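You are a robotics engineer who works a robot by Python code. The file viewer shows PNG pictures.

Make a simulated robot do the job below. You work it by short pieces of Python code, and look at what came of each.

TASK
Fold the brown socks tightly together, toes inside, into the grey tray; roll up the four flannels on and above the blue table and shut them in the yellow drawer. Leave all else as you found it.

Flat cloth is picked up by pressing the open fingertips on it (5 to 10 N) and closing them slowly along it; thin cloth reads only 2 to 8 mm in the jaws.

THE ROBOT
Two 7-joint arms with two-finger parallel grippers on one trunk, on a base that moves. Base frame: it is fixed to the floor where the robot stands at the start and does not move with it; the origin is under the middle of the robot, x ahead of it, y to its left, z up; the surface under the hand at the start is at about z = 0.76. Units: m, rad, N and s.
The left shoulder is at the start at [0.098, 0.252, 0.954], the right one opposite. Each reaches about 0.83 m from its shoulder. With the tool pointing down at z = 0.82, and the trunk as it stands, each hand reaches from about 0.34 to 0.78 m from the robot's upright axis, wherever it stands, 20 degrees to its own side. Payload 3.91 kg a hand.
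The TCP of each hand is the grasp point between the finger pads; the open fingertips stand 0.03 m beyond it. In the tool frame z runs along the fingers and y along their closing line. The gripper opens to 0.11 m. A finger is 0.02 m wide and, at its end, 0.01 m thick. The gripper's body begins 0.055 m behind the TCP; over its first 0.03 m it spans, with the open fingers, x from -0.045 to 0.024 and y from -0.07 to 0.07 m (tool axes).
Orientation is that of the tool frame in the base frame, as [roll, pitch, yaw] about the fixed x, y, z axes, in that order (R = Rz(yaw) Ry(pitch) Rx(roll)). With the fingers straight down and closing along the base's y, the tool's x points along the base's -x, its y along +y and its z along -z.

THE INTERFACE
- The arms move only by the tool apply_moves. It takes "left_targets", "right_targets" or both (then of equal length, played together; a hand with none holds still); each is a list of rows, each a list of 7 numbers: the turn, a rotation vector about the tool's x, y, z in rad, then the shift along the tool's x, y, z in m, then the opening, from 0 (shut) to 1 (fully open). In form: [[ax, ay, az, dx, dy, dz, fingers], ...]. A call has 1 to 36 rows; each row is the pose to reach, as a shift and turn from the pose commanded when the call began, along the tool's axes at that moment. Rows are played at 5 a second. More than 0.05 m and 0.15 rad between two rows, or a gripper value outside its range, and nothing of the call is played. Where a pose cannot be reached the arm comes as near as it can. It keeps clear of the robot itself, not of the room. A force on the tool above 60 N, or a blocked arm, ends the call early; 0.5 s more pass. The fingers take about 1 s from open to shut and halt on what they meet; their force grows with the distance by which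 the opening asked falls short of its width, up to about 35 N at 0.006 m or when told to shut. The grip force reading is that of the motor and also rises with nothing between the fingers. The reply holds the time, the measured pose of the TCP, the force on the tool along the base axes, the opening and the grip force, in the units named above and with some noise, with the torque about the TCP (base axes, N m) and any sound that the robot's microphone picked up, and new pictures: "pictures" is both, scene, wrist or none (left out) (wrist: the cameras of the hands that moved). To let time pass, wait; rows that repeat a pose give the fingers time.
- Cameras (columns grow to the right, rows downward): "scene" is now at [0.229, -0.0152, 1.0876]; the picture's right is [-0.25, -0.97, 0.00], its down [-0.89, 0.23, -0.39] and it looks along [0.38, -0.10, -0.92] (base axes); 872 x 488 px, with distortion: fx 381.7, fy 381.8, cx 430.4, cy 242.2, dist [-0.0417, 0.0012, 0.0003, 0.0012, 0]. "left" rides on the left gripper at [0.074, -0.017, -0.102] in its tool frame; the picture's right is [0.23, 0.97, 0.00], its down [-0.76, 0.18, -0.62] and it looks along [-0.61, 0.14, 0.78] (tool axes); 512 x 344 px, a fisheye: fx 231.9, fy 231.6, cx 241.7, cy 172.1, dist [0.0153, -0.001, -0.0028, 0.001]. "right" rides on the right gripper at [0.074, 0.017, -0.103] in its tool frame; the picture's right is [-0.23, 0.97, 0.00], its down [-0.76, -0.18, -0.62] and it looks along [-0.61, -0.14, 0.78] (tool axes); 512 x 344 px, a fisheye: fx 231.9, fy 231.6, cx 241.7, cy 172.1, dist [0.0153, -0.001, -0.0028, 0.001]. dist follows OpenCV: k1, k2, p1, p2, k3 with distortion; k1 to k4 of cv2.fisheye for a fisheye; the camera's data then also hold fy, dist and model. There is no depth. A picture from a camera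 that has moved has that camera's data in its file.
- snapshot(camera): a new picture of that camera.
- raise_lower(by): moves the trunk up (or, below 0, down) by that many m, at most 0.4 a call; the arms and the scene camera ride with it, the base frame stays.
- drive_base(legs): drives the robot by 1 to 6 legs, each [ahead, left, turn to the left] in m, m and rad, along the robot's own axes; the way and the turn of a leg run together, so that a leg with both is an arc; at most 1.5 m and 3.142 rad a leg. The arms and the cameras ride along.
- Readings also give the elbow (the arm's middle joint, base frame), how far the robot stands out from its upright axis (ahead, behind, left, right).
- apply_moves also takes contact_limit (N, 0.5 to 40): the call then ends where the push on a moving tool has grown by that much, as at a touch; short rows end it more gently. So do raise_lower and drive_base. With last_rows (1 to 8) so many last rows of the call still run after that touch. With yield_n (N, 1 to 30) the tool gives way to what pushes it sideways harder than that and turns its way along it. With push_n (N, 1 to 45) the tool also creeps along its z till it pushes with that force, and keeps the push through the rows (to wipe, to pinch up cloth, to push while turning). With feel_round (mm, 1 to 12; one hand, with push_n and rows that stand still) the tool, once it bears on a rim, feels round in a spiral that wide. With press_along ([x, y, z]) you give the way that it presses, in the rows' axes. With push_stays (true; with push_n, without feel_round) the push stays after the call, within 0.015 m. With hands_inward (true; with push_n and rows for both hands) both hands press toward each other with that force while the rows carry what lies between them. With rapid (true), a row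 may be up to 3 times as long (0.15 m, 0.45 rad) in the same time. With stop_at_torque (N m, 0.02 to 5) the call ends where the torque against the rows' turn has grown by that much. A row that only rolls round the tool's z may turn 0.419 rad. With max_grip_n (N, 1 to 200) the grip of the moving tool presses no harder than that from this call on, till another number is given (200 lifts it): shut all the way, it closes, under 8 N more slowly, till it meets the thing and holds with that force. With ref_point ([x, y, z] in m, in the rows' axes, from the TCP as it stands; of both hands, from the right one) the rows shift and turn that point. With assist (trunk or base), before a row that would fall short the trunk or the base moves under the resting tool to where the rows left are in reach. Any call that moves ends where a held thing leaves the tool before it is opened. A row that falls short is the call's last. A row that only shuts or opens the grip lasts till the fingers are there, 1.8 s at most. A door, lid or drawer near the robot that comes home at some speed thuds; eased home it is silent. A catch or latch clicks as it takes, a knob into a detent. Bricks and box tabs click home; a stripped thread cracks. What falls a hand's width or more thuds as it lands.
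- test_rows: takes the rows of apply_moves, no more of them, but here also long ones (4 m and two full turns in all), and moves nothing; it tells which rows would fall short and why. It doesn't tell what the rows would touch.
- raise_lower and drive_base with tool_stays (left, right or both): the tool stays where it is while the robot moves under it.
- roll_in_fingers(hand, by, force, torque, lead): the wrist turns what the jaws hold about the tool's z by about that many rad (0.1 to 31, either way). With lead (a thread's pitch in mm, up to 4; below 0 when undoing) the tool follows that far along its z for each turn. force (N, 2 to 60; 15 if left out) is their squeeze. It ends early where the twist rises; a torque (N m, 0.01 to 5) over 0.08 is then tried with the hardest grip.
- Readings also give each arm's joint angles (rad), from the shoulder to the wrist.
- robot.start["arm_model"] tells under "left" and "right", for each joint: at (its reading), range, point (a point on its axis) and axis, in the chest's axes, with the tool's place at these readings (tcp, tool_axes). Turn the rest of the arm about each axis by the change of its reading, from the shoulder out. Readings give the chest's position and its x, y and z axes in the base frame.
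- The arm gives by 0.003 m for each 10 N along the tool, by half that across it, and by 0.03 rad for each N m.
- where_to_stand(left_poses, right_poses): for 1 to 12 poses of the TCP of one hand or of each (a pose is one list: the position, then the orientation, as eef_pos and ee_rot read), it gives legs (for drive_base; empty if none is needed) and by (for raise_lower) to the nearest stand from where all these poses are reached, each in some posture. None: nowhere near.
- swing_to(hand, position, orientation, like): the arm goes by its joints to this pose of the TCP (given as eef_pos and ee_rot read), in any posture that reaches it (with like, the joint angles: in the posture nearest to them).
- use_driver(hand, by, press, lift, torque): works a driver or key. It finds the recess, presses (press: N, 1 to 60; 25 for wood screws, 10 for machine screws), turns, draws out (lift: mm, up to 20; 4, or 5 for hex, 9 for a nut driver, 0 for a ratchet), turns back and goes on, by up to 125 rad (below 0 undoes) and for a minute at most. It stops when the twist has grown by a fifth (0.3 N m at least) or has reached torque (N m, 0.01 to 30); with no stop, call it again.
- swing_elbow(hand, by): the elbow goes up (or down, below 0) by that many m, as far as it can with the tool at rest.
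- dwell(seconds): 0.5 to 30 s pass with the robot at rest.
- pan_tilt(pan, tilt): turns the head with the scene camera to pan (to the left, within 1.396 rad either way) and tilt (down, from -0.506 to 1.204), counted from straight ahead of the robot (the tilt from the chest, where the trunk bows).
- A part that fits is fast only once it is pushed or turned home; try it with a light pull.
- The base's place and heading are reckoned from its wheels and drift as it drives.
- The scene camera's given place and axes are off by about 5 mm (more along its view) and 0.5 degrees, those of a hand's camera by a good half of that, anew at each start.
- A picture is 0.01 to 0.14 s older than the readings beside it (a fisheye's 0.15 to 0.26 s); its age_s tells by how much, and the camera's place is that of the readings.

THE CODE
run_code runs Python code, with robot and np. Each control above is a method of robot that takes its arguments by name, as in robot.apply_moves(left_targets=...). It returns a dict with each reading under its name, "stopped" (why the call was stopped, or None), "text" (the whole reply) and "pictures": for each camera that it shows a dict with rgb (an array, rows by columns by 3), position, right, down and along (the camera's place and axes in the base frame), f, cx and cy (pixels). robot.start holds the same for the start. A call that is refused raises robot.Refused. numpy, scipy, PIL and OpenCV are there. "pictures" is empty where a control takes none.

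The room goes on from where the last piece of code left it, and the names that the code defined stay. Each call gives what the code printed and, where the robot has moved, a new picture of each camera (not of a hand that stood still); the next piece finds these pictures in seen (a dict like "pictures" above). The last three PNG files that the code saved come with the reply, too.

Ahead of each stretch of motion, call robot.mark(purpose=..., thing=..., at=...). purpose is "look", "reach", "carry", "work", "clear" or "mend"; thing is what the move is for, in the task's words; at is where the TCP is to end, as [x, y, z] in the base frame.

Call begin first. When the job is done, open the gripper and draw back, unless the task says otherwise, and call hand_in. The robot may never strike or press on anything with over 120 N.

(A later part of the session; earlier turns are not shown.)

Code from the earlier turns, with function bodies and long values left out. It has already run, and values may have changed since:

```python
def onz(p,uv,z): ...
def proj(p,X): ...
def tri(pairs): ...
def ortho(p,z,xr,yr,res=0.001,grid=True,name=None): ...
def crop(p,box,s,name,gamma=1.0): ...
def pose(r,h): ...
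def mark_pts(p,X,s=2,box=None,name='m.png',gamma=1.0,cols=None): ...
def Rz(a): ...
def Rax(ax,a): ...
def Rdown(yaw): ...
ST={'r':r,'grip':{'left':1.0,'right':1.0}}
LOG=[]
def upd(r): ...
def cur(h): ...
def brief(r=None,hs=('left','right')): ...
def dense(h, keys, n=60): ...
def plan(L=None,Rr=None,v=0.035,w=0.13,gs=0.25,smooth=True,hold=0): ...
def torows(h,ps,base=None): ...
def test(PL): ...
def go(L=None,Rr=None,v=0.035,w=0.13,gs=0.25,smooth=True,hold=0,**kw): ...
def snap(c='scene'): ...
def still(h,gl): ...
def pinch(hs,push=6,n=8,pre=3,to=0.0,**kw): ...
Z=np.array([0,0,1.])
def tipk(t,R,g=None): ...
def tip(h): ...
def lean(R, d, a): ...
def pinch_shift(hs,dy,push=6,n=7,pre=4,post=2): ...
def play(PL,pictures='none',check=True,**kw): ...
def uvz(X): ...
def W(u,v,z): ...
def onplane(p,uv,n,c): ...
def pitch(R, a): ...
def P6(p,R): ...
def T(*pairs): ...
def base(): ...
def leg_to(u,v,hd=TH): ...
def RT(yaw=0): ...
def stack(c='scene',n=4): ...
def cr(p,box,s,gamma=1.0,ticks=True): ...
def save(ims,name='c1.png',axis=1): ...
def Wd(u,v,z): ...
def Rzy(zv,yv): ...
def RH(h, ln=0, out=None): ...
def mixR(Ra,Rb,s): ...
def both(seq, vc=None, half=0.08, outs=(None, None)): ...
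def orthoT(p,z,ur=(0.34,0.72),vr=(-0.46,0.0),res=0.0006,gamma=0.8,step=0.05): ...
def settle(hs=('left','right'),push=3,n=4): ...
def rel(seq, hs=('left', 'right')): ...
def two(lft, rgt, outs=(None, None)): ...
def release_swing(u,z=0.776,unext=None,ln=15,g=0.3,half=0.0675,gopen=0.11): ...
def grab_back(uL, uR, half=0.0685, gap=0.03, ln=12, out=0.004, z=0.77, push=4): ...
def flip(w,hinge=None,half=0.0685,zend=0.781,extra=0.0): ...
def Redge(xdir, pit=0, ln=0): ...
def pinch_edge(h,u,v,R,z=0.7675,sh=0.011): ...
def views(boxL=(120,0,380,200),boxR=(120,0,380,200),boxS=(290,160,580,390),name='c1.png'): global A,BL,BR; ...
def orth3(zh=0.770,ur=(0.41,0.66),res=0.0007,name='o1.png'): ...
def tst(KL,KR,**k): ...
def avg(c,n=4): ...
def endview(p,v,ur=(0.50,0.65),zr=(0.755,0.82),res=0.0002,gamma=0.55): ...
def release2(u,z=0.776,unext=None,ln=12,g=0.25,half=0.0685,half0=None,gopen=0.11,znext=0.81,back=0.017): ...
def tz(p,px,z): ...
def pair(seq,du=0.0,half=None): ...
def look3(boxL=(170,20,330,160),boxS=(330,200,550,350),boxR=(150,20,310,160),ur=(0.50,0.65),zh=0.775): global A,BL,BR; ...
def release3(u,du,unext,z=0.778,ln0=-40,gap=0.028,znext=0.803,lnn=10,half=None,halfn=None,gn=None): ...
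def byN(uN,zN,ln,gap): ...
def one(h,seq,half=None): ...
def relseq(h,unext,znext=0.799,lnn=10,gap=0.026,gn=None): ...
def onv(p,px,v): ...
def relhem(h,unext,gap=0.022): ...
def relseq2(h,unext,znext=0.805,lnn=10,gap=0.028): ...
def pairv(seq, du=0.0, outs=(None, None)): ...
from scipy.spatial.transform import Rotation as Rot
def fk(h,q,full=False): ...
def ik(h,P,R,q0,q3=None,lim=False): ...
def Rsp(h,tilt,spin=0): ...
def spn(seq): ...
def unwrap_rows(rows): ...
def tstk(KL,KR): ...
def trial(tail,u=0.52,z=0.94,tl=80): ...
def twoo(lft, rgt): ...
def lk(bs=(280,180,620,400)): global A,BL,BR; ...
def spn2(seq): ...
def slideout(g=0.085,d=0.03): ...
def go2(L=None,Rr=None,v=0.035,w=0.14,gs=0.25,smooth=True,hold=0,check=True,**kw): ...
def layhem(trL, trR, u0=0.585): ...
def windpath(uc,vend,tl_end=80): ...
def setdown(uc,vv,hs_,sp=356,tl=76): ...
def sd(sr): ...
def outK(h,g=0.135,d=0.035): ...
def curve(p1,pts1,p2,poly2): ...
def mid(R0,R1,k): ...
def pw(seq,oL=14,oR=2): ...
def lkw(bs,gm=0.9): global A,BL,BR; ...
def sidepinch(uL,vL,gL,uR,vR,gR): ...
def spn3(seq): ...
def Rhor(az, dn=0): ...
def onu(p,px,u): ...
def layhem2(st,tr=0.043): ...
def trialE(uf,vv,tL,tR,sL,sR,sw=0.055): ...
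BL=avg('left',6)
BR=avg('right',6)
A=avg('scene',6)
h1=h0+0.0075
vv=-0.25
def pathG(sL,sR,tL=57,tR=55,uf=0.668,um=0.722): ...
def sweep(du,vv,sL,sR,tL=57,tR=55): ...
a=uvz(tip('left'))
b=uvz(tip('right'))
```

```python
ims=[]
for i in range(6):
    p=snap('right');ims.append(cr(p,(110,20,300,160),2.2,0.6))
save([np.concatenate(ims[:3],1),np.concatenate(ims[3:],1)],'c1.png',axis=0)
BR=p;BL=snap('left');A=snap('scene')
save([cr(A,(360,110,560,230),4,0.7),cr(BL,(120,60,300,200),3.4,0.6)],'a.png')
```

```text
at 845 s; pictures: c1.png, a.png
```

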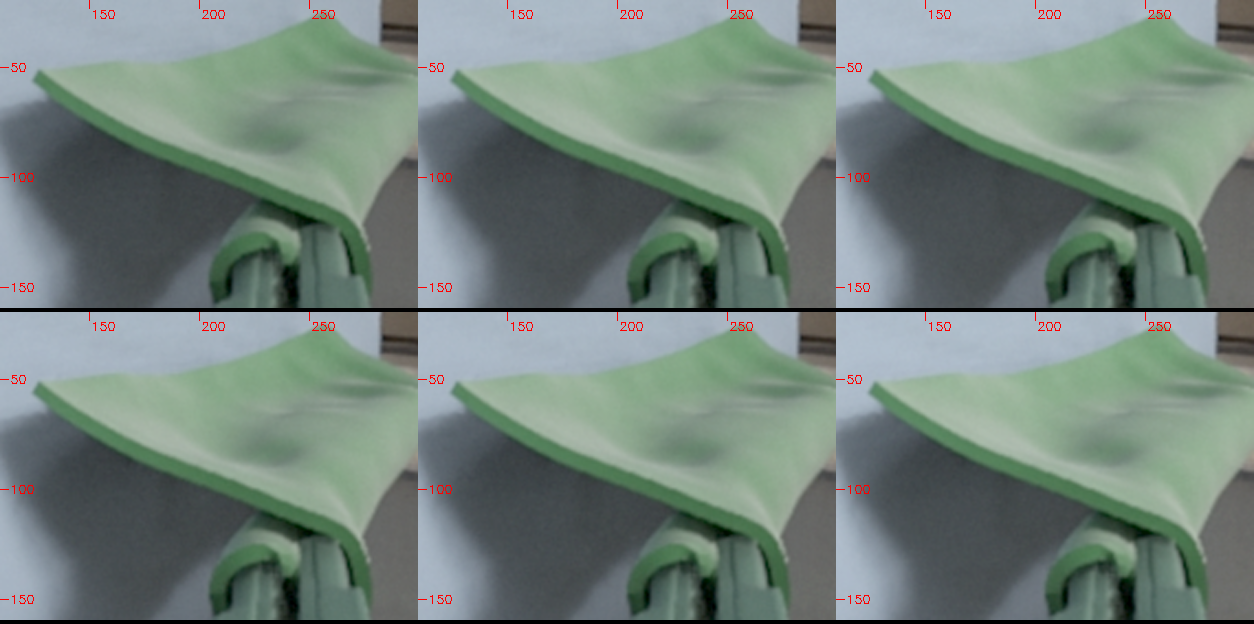

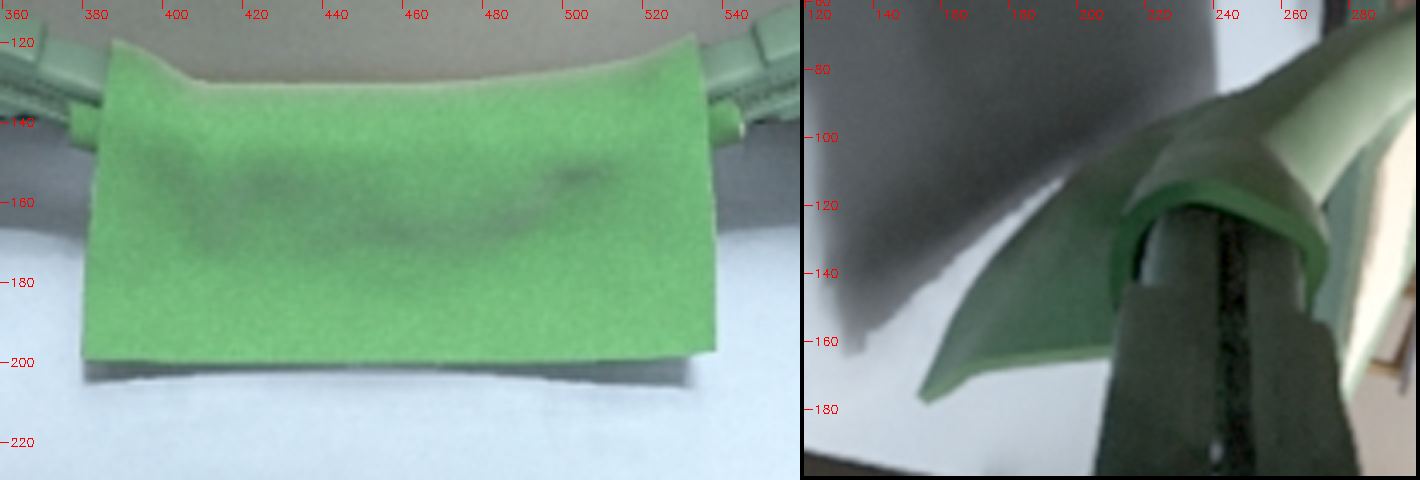

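```python
SL,SR=sweep(0.05,vv,354,362)
print(go2(SL,SR,v=0.012,check='only'))
robot.mark(purpose="carry",thing="green flannel roll",at=list(W(0.677,vv,0.80)))
go2(SL[:3],SR[:3],v=0.012);brief()
lk((320,100,640,320))
```

```text
12
t 846.7 stopped None
  left [0.7202, 0.0951, 0.8361] [2.078, -0.117, 0.236] F [0.4, -0.3, -0.7] gap 0.0034 gF 34.5 q [2.07, 0.506, -1.813, 1.072, 2.791, -0.948, 3.011]
  right [0.7974, -0.1539, 0.8363] [2.094, 0.029, -2.829] F [-0.6, 0.4, 0.2] gap 0.0053 gF 24.9 q [2.292, 0.536, -2.316, 1.045, 0.136, 1.054, 2.8]
  >> left joints allow a turn about the tool's z of: [6.283, 0.0]
  >> right joints allow a turn about the tool's z of: [0.349, -6.283]
at 847 s; pictures: scene, right, left, c1.png, a.png
```

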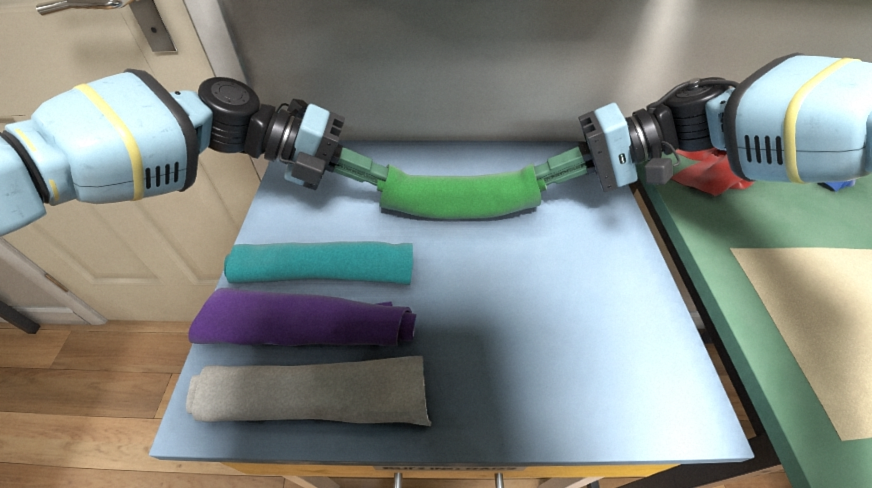

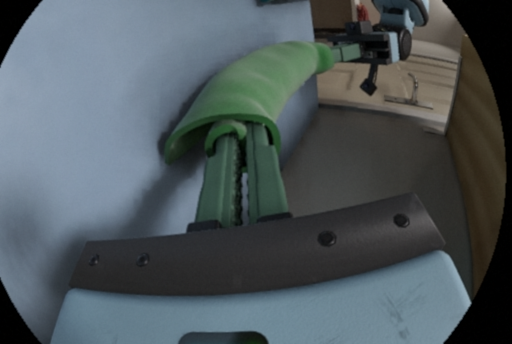

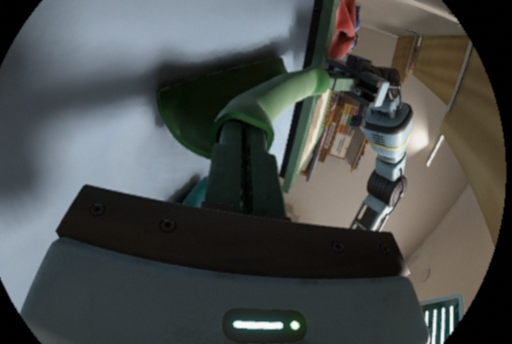

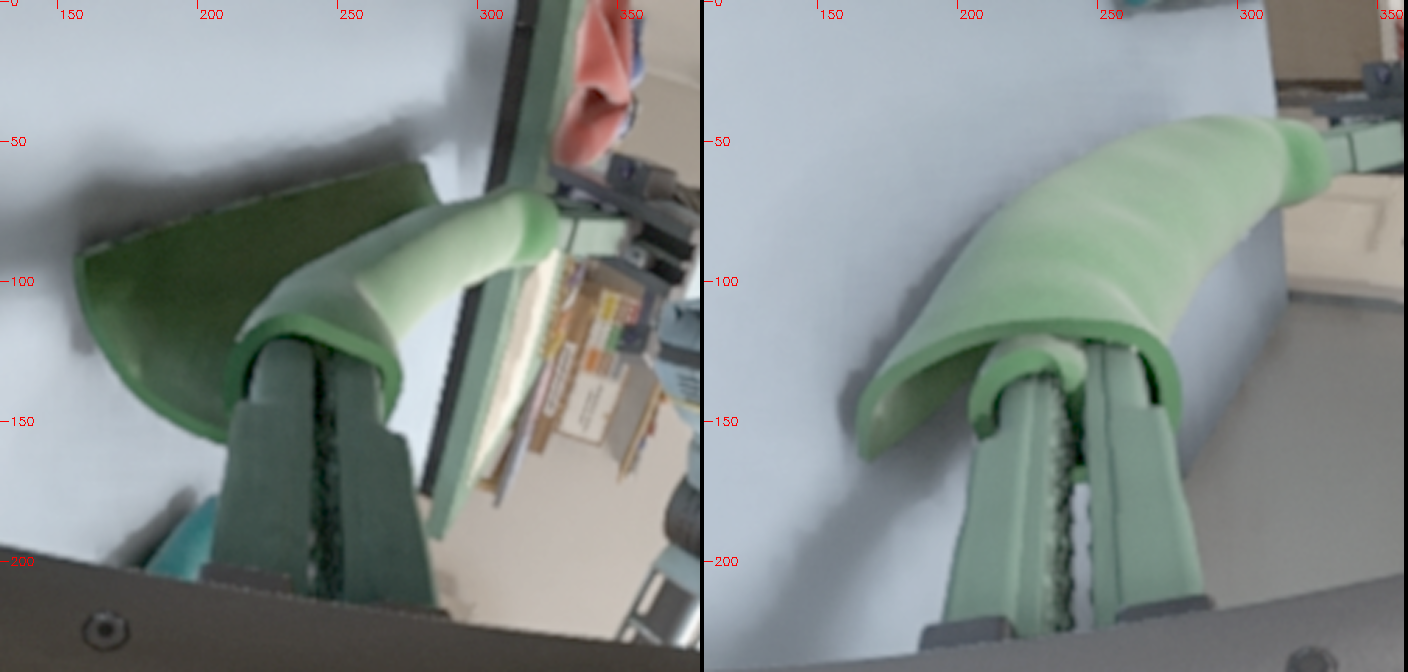

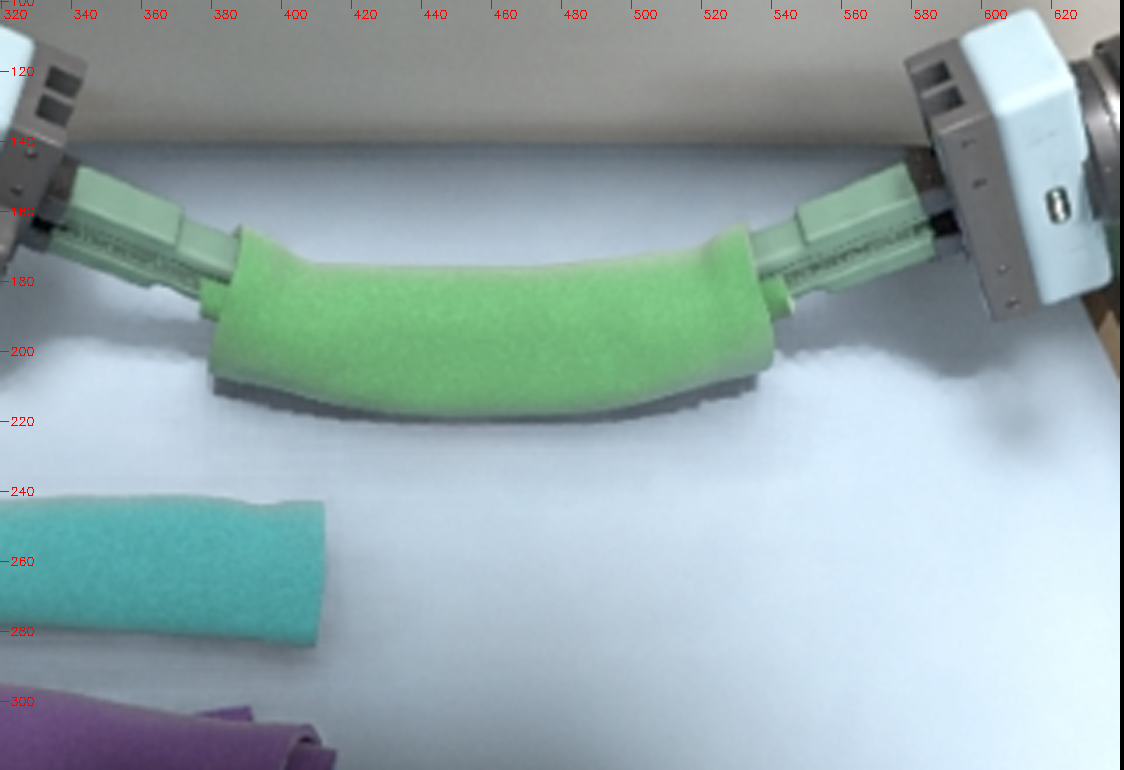

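```python
print(tz(BL,(158,92),0.765),tz(BL,(220,72),0.765),tz(BL,(281,58),0.765),tz(BR,(168,163),0.765),tz(A,(460,218),0.785),tz(A,(380,207),0.795))
print(uvz(tip('left')),uvz(tip('right')))
```

```text
[ 0.7401 -0.1279  0.765 ] [ 0.739  -0.2037  0.765 ] [ 0.7354 -0.3684  0.765 ] [ 0.7327 -0.3777  0.765 ] [ 0.6863 -0.2538  0.785 ] [ 0.699  -0.1332  0.795 ]
[ 0.7166 -0.1424  0.8236] [ 0.7176 -0.3578  0.8233]
at 847 s; pictures: none, as the robot has not moved
```

```python
SL,SR=spn3([(0.706,vv,h1,0.806,0,59,57,354,364,0),(0.699,vv,h1,0.785,0,57,55,355,368,0)])
robot.mark(purpose="carry",thing="green flannel roll",at=list(W(0.699,vv,0.80)))
go2(SL,SR,v=0.010);brief()
lk((320,120,640,320))
```

```text
t 848.9 stopped None
  left [0.7041, 0.0901, 0.7999] [2.15, -0.068, 0.243] F [0.4, -0.6, 0.0] gap 0.0034 gF 35.1 q [2.101, 0.503, -1.958, 1.134, 2.841, -0.871, 3.014]
  right [0.7788, -0.1583, 0.7999] [2.185, -0.115, -2.924] F [-0.8, 0.2, 0.6] gap 0.0053 gF 25.3 q [2.309, 0.534, -2.396, 1.147, 0.127, 0.946, 2.941]
  >> left joints allow a turn about the tool's z of: [6.283, 0.0]
  >> right joints allow a turn about the tool's z of: [0.175, -6.283]
at 849 s; pictures: scene, right, left, c1.png, a.png
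```

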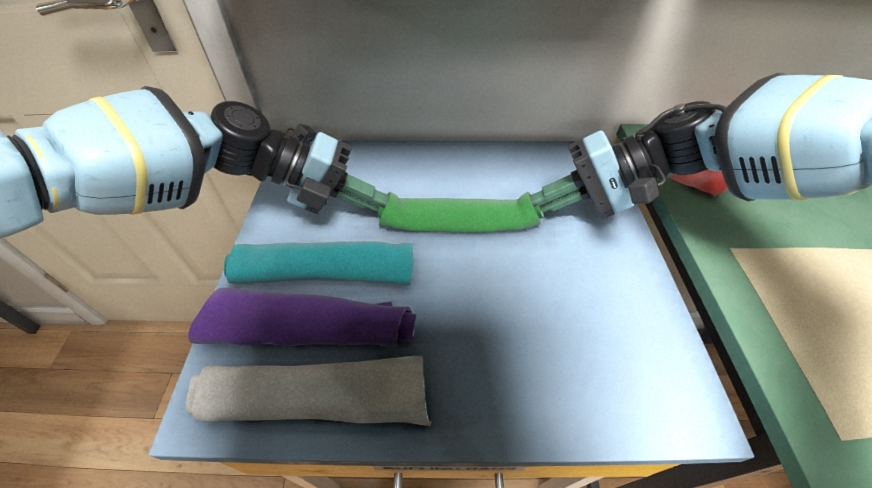

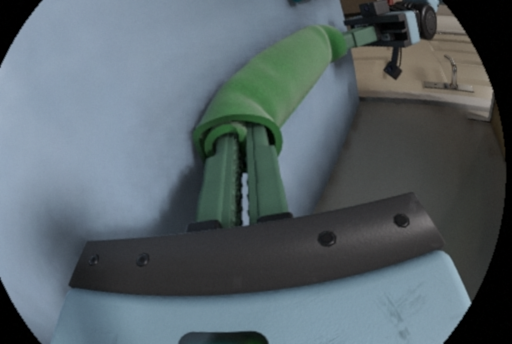

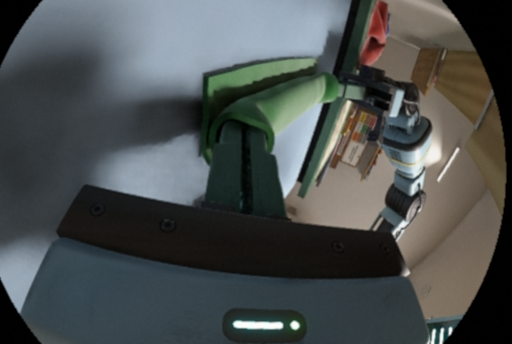

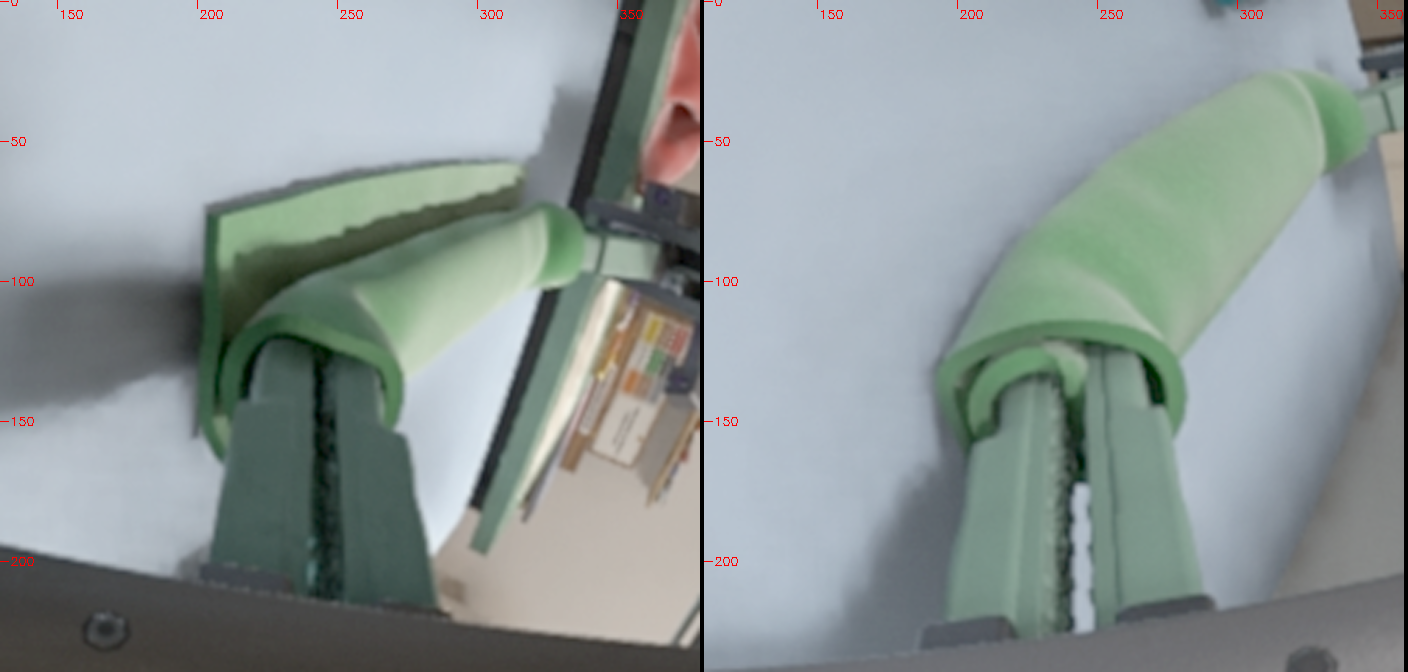

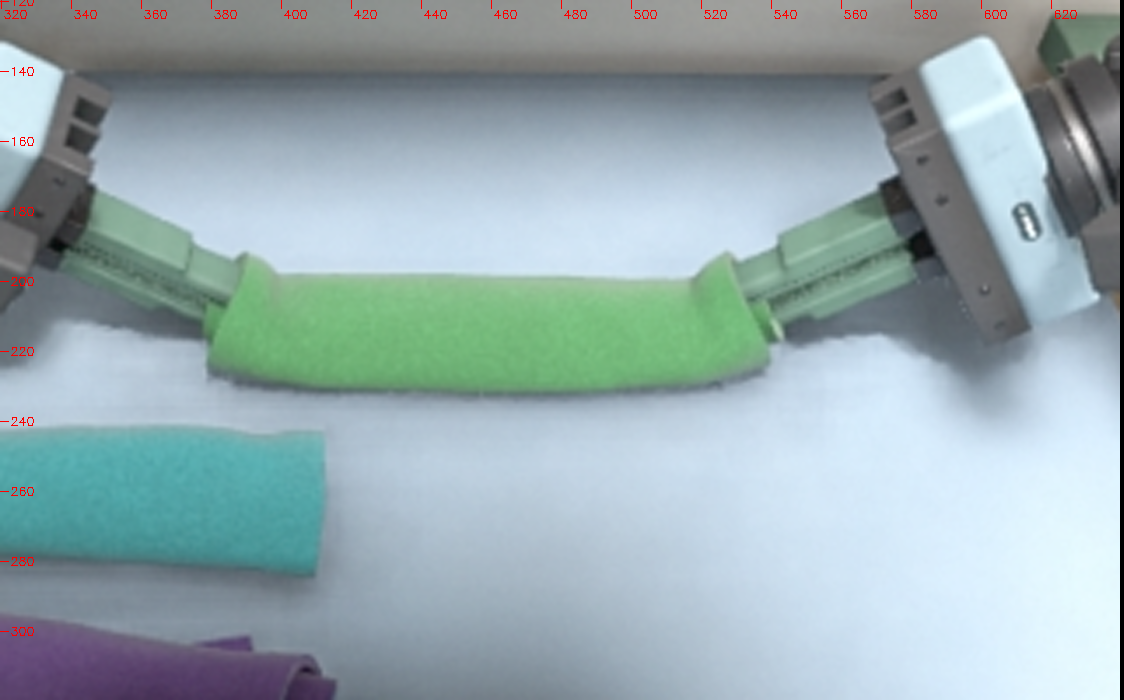

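```python
t=tip('right');Rr=cur('right')[1];z=Rr[:,2]
K=[tipk(t-z*0.001,Rr,0.11),tipk(t-z*0.016-Z*0.005,Rr,0.11),tipk(t-z*0.034-Z*0.010,Rr,0.11),tipk(t-z*0.046-Z*0.011,Rr,0.11)]
robot.mark(purpose="clear",thing="green flannel roll",at=list(K[-1][0]))
go(None,K,v=0.009,gs=0.045,smooth=False);brief()
lk((320,120,640,320))
```

```text
t 851.5 stopped None
  left [0.704, 0.0902, 0.7999] [2.15, -0.068, 0.243] F [0.3, 0.1, -0.3] gap 0.0034 gF 35.4 q [2.101, 0.503, -1.958, 1.134, 2.841, -0.873, 3.014]
  right [0.79, -0.1936, 0.8148] [2.189, -0.113, -2.922] F [-0.6, 0.1, 0.4] gap 0.0123 gF 0.1 q [2.34, 0.59, -2.414, 1.129, 0.101, 1.019, 2.939]
  >> right joints allow a turn about the tool's z of: [0.175, -6.283]
at 852 s; pictures: scene, right, c1.png, a.png
```

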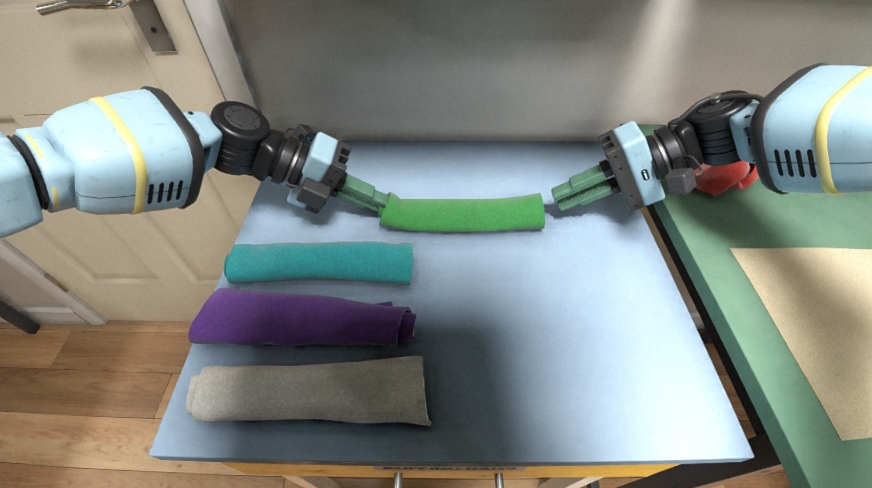

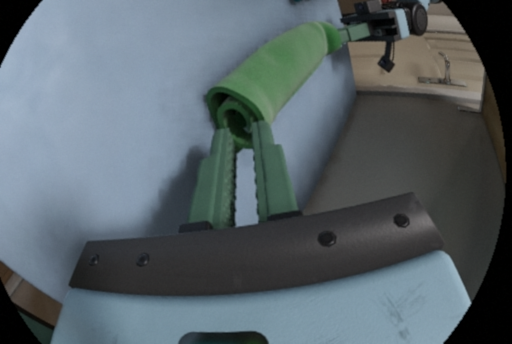

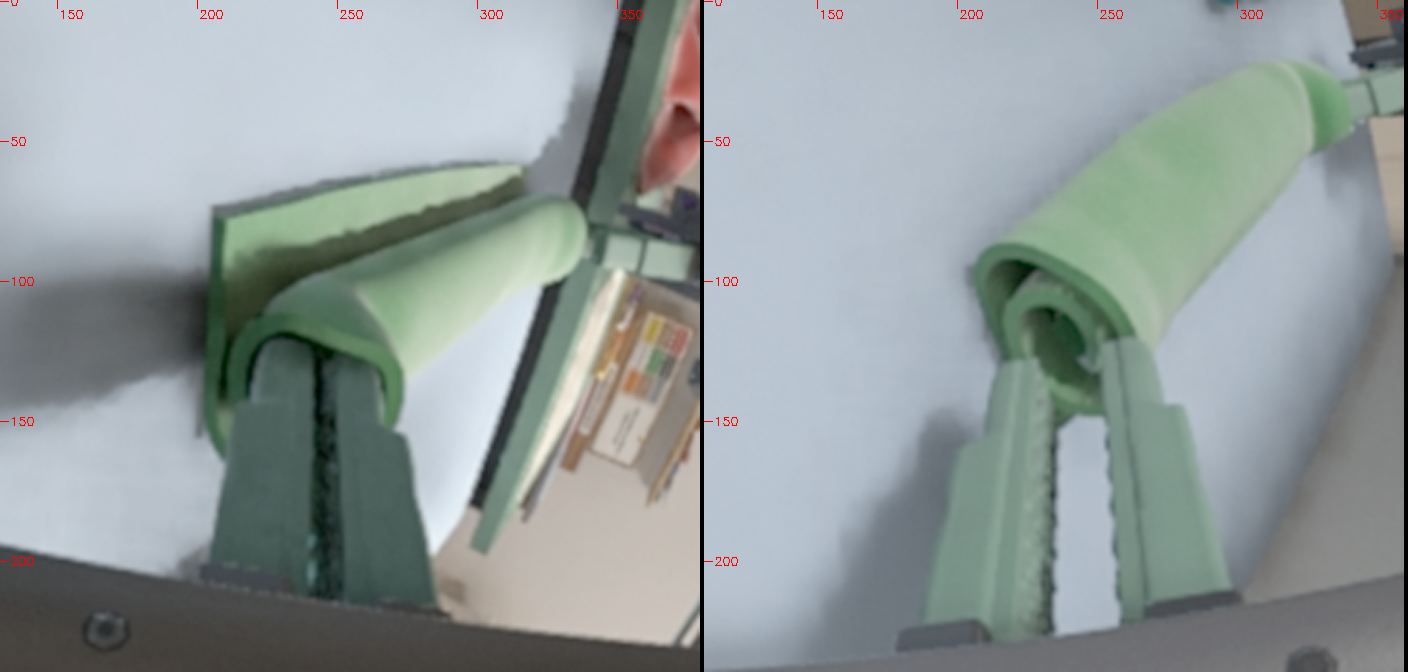

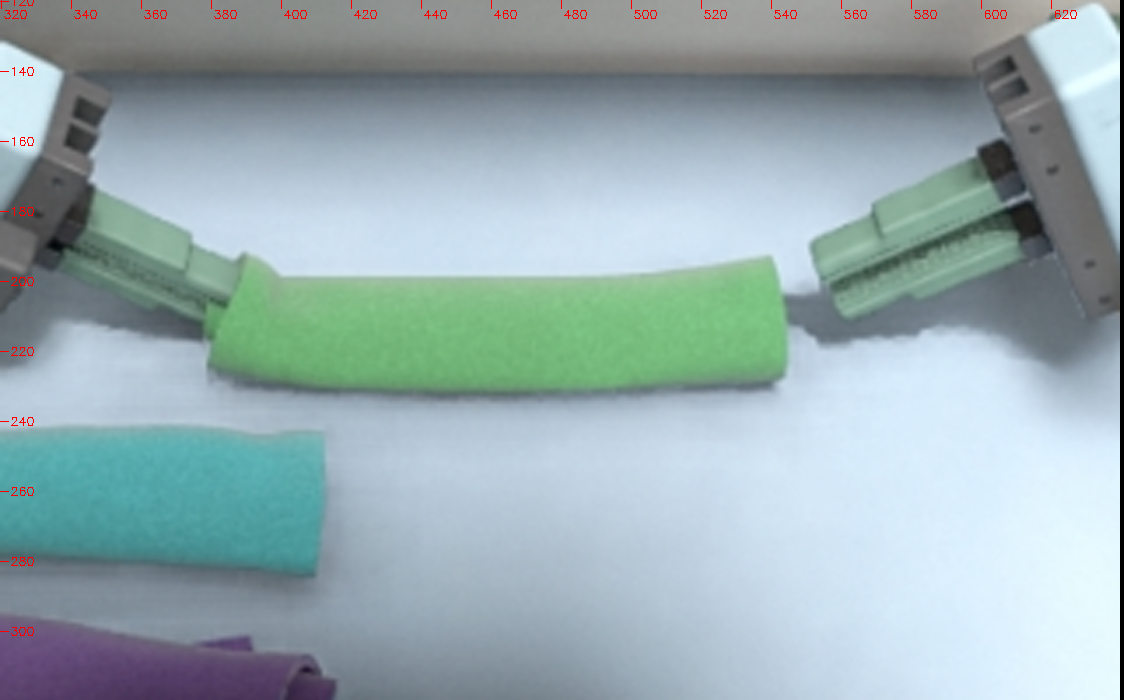

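```python
Rp=Rsp('right',50,358)
KR=[tipk(W(0.699,-0.385,0.822),Rsp('right',53,363),0.08),tipk(W(0.699,-0.335,0.822),Rp,0.06),tipk(W(0.699,-0.32,0.806),Rp,0.06),tipk(W(0.699,-0.32,0.789),Rp,0.06)]
robot.mark(purpose="work",thing="green flannel roll, held down",at=list(KR[-1][0]))
go2(None,KR,v=0.016)
r=upd(robot.apply_moves(right_targets=still('right',[0.06]*4),push_n=4,press_along=[float(x) for x in cur('right')[1].T@(-Z)],push_stays=True));print(uvz(tip('right')),r['right_contact_force'])
t=tip('left');Rl=cur('left')[1];z=Rl[:,2]
K=[tipk(t-z*0.001,Rl,0.10),tipk(t-z*0.016-Z*0.005,Rl,0.10),tipk(t-z*0.034-Z*0.009,Rl,0.10),tipk(t-z*0.048-Z*0.010,Rl,0.10)]
robot.mark(purpose="clear",thing="green flannel roll",at=list(K[-1][0]))
go(K,None,v=0.009,gs=0.045,smooth=False);brief()
lk((320,120,640,320))
```

```text
[ 0.6985 -0.3203  0.7877] [0.0, 0.4, 2.2]
t 857.1 stopped None
  left [0.6922, 0.129, 0.8154] [2.149, -0.07, 0.241] F [0.6, 0.2, -0.5] gap 0.0154 gF 1.8 q [2.122, 0.585, -1.941, 1.147, 2.824, -0.944, 3.005]
  right [0.7677, -0.1211, 0.8018] [2.265, 0.026, -2.829] F [-0.2, 0.7, 3.6] gap 0.0064 gF 0.1 q [2.34, 0.469, -2.381, 1.199, 0.035, 0.834, 2.899]
  >> left joints allow a turn about the tool's z of: [6.283, 0.0]
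at 857 s; pictures: scene, right, left, c1.png, a.png
```

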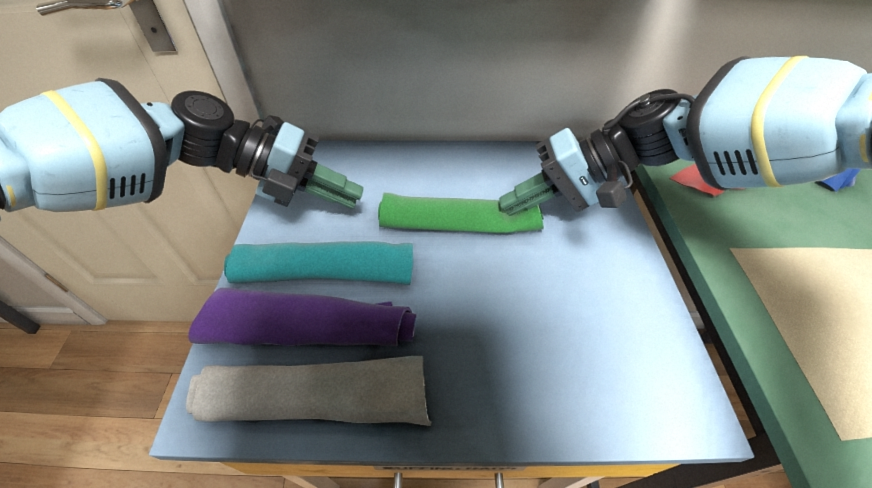

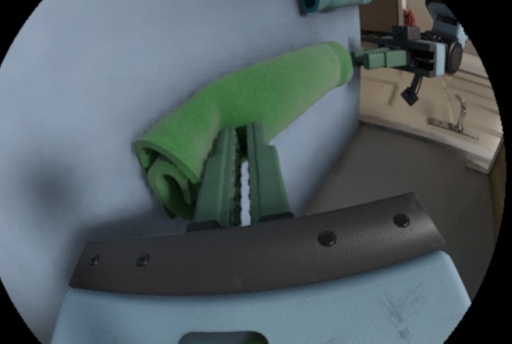

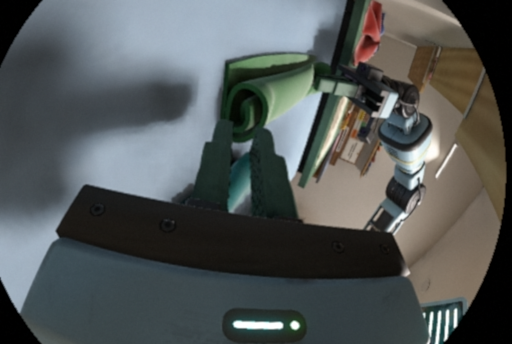

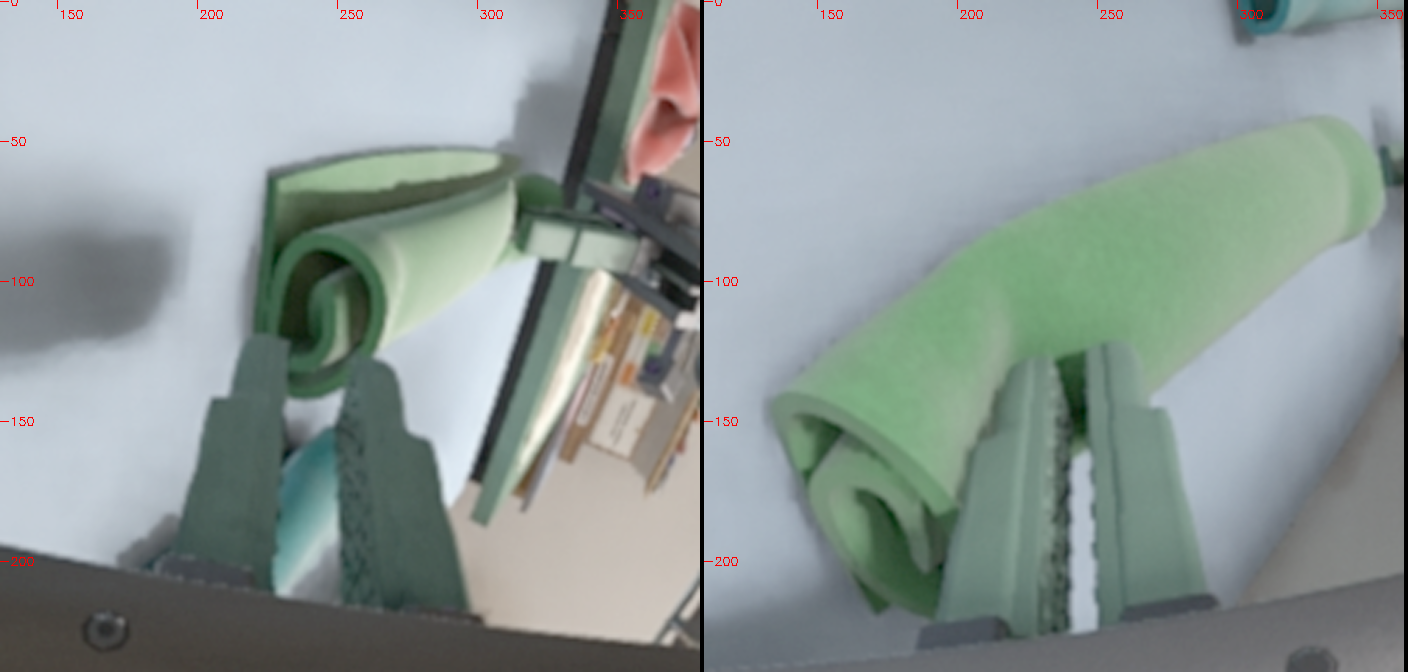

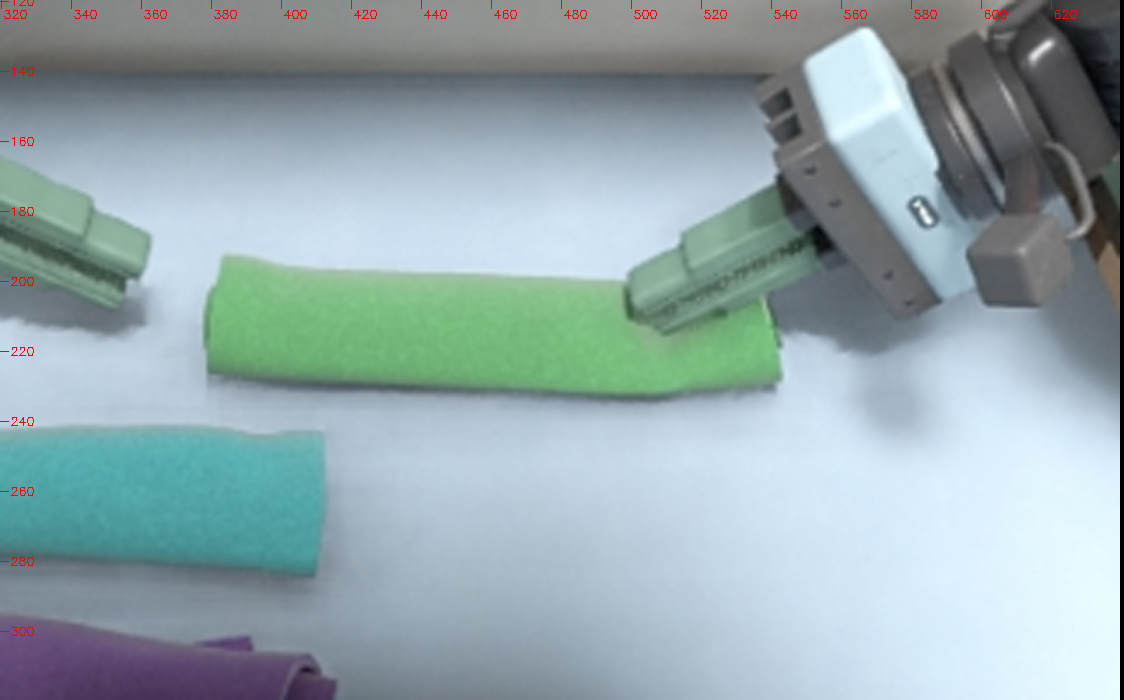

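```python
BL=avg('left',8);BR=avg('right',8)
save([cr(BL,(210,50,290,150),9,0.45),cr(BR,(125,125,215,225),9,0.45)],'c1.png')
print(np.round(uvz(np.array(BL['position'])),3),np.round(uvz(np.array(BR['position'])),3))
```

```text
[0.776 0.013 0.863] [ 0.624 -0.409  0.88 ]
at 857 s; pictures: c1.png
```

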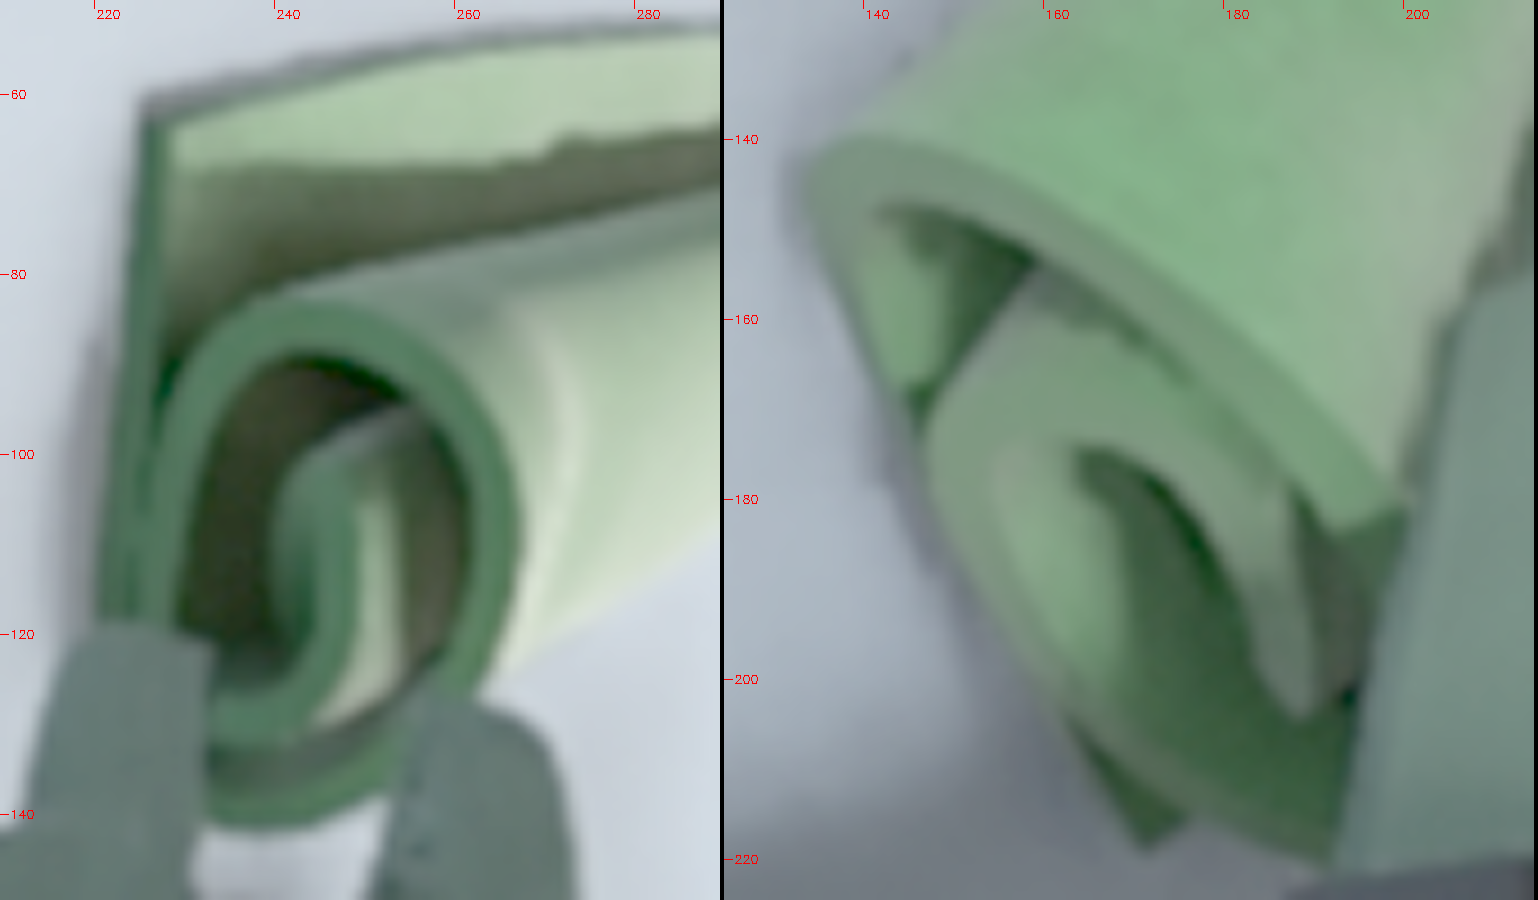

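```python
am=robot.start['arm_model']['left'];print(np.round(am['point'],3),np.round(am['range'],2),am['tcp'])
seenz={}
for l in LOG+[robot.start]:
    if 'chest position' not in l: continue
    x,y,h=l['robot x, y, heading'];c=np.array(l['chest position']);ax=np.array(l['chest axes'])
    sh=c+ax.T@np.array(am['point'][1]);d=Rz(-np.degrees(h))@(sh-np.array([x,y,0]));dc=Rz(-np.degrees(h))@(c-np.array([x,y,0]))
    seenz[round(c[2],2)]=(np.round(d,3),np.round(dc,3),round(np.degrees(np.arccos(ax[2][2])),1),l.get('stands out'))
for k in sorted(seenz): print(k,seenz[k])
```

```text
[[0.02  0.182 0.   ]
 [0.02  0.252 0.   ]
 [0.087 0.306 0.05 ]
 [0.255 0.407 0.18 ]
 [0.279 0.312 0.214]
 [0.281 0.106 0.245]
 [0.314 0.106 0.202]] [[-1.15  2.97]
 [-0.4   2.57]
 [-2.57  2.57]
 [ 0.03  2.51]
 [-2.86  2.86]
 [-2.01  2.01]
 [-3.    3.  ]] [0.3975, 0.1068, 0.0954]
0.97 (array([0.1  , 0.248, 0.954]), array([ 0.083, -0.004,  0.967]), np.float64(38.2), [0.59, 0.32, 0.47, 0.56])
1.05 (array([0.08 , 0.248, 1.044]), array([ 0.062, -0.004,  1.055]), np.float64(33.3), [0.74, 0.32, 0.49, 0.46])
1.06 (array([0.078, 0.255, 1.044]), array([0.061, 0.003, 1.055]), np.float64(33.3), [0.6, 0.32, 0.52, 0.62])
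1.2 (array([0.045, 0.251, 1.197]), array([ 0.026, -0.001,  1.204]), np.float64(20.0), [0.49, 0.28, 0.46, 0.48])
at 857 s; pictures: none, as the robot has not moved
```

```python
KL=[tipk(W(0.699,-0.092,0.825),Rsp('left',55,345),0.14),tipk(W(0.67,-0.075,0.865),Rsp('left',47,285),0.2),tipk(W(0.64,-0.065,0.88),Rsp('left',36,220),0.3),tipk(W(0.61,-0.06,0.885),Rsp('left',22,155),0.4),tipk(W(0.585,-0.06,0.885),RH('left',0,10),0.5)]
KR=[tipk(W(0.699,-0.324,0.818),Rsp('right',50,352),0.06),tipk(W(0.66,-0.335,0.868),Rsp('right',44,290),0.15),tipk(W(0.60,-0.345,0.885),Rsp('right',34,225),0.25),tipk(W(0.54,-0.355,0.885),Rsp('right',22,158),0.3),tipk(W(0.49,-0.36,0.875),RH('right',-5,10),0.35)]
print(go2(KL,KR,w=0.143,check='only'))
robot.mark(purpose="clear",thing="green flannel roll",at=list(W(0.49,-0.36,0.905)))
go2(KL,KR,w=0.143);brief()
A=avg('scene',3);BL=avg('left',4);BR=avg('right',4)
save([cr(BL,(0,0,256,344),2.6,0.6),cr(BR,(0,0,256,344),2.6,0.6)],'c1.png')
```

```text
35
t 864.6 stopped None
  left [0.5755, 0.117, 0.9104] [3.138, 0.169, 1.871] F [0.2, 0.2, -0.1] gap 0.0535 gF 0.1 q [2.304, 0.703, -1.607, 1.799, 1.772, -1.454, -0.48]
  right [0.573, -0.2059, 0.9001] [3.051, -0.169, 1.89] F [0.2, 0.5, 0.2] gap 0.0386 gF 0.0 q [2.625, 0.812, -1.955, 2.25, -1.391, 1.164, -0.213]
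  >> left joints allow a turn about the tool's z of: [2.443, -3.491]
  >> right joints allow a turn about the tool's z of: [3.316, -2.793]
at 865 s; pictures: scene, right, left, c1.png
```

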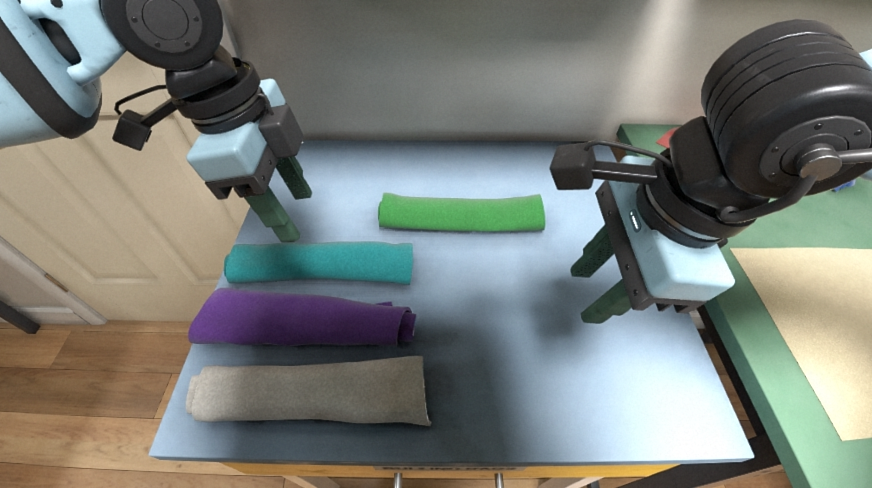

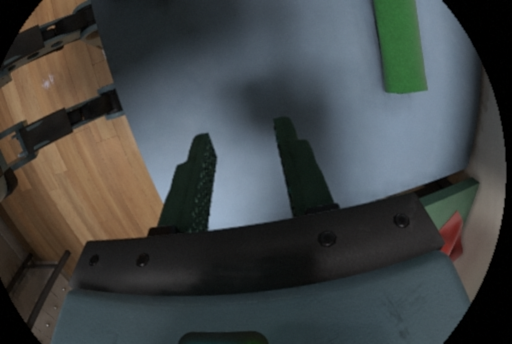

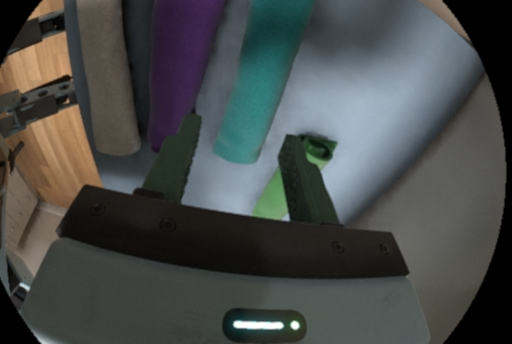

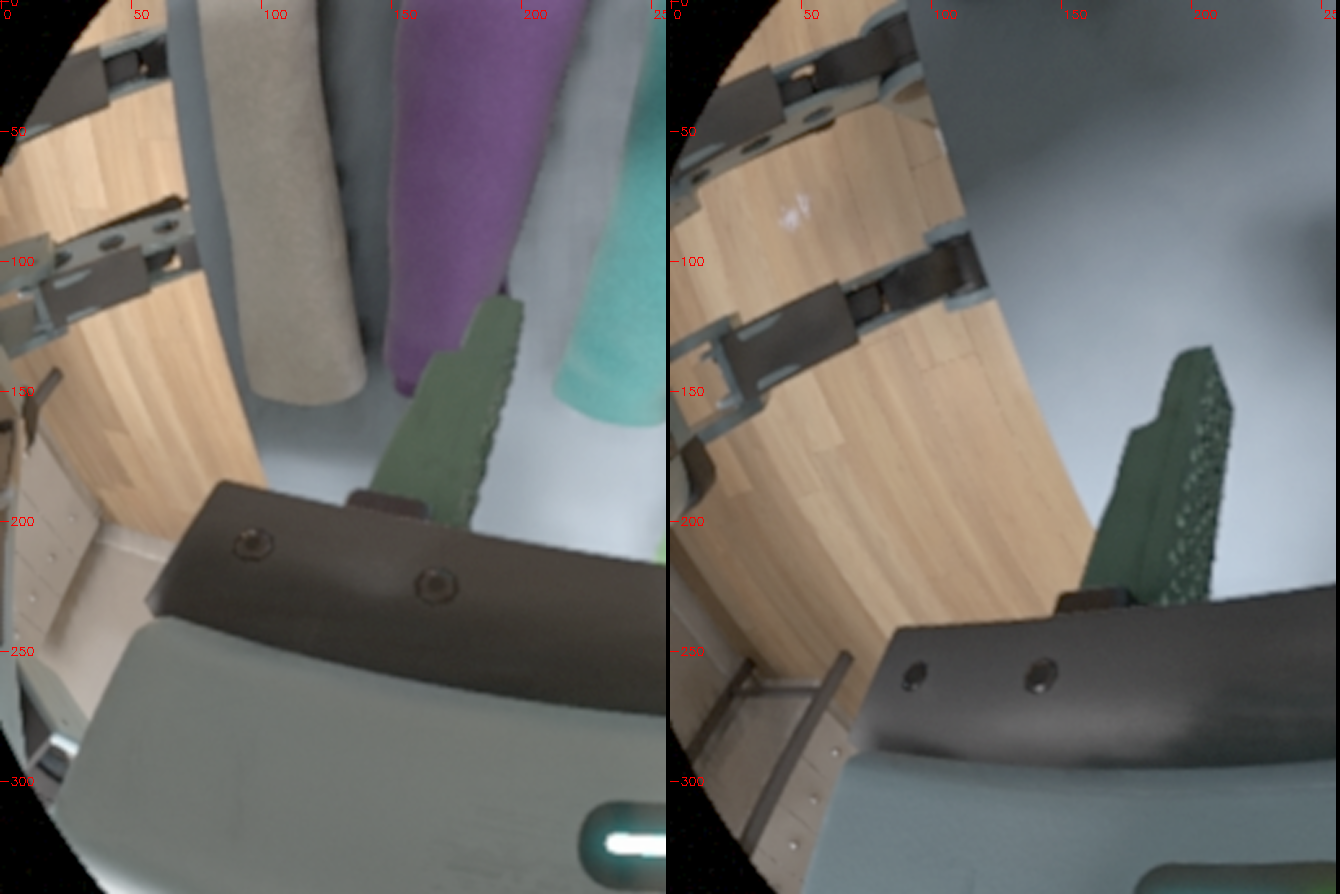

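```python
def fakecam(P,E):
    Rn=Rot.from_euler('xyz',E).as_matrix();p0,R0=cur('right');M=Rn@R0.T;q=dict(BR)
    q['position']=list(np.array(P)+M@(np.array(BR['position'])-p0))
    for k in('right','down','along'): q[k]=list(M@np.array(BR[k]))
    return q
C1=fakecam([0.6301,-0.2718,0.9596],[3.121,-1.393,2.238]);C2=fakecam([0.5426,-0.2113,0.978],[-3.138,-1.119,1.758]);C3=fakecam([0.5364,-0.1802,0.9626],[-3.135,-1.119,1.754])
print('270',T((C1,(94,92)),(C2,(25,180))))
print('corner',T((C1,(80,188)),(C2,(62,282))))
print('panel',T((C1,(88,172)),(C2,(60,260))),T((C1,(138,120)),(C2,(72,170))),T((C1,(68,108)),(C2,(5,200))),T((C1,(142,55)),(C2,(48,113))))
for v_ in(-0.33,-0.21,-0.09): print(v_,onv(C1,(80,188),v_),onv(C1,(138,125),v_),onv(C2,(72,170),v_),onv(C2,(62,282),v_))
print(uvz(base()[0]))
```

```text
270 (array([ 0.1204, -0.2524,  0.9301]), [array([ 0.2, -0.1]), array([-0.2,  0.2])])
corner (array([-0.0197, -0.3839,  0.7358]), [array([-1. ,  0.1]), array([ 0.8, -0.7])])
panel (array([-0.014 , -0.3352,  0.746 ]), [array([-0.4,  0.1]), array([ 0.3, -0.3])]) (array([-0.0535, -0.0639,  0.7004]), [array([-1. ,  0.3]), array([ 0.8, -0.9])]) (array([-0.0376, -0.2461,  0.9028]), [array([ 2.8, -0.7]), array([-2.5,  2.6])]) (array([ 0.1865, -0.1541,  0.9485]), [array([-4.7,  0.8]), array([ 5.2, -3.9])])
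-0.33 [-0.2376 -0.33    0.6162] [ 0.3042 -0.33    0.8949] [ 0.3311 -0.33    0.9883] [-0.7544 -0.33    0.2091]
-0.21 [-0.7425 -0.21    0.3443] [ 0.1385 -0.21    0.7974] [ 0.1548 -0.21    0.8576] [-2.3332 -0.21   -0.9282]
-0.09 [-1.2473 -0.09    0.0725] [-0.0272 -0.09    0.7   ] [-0.0215 -0.09    0.7268] [-3.9121 -0.09   -2.0656]
[ 0.0684 -0.2089  0.    ]
at 865 s; pictures: none, as the robot has not moved
```

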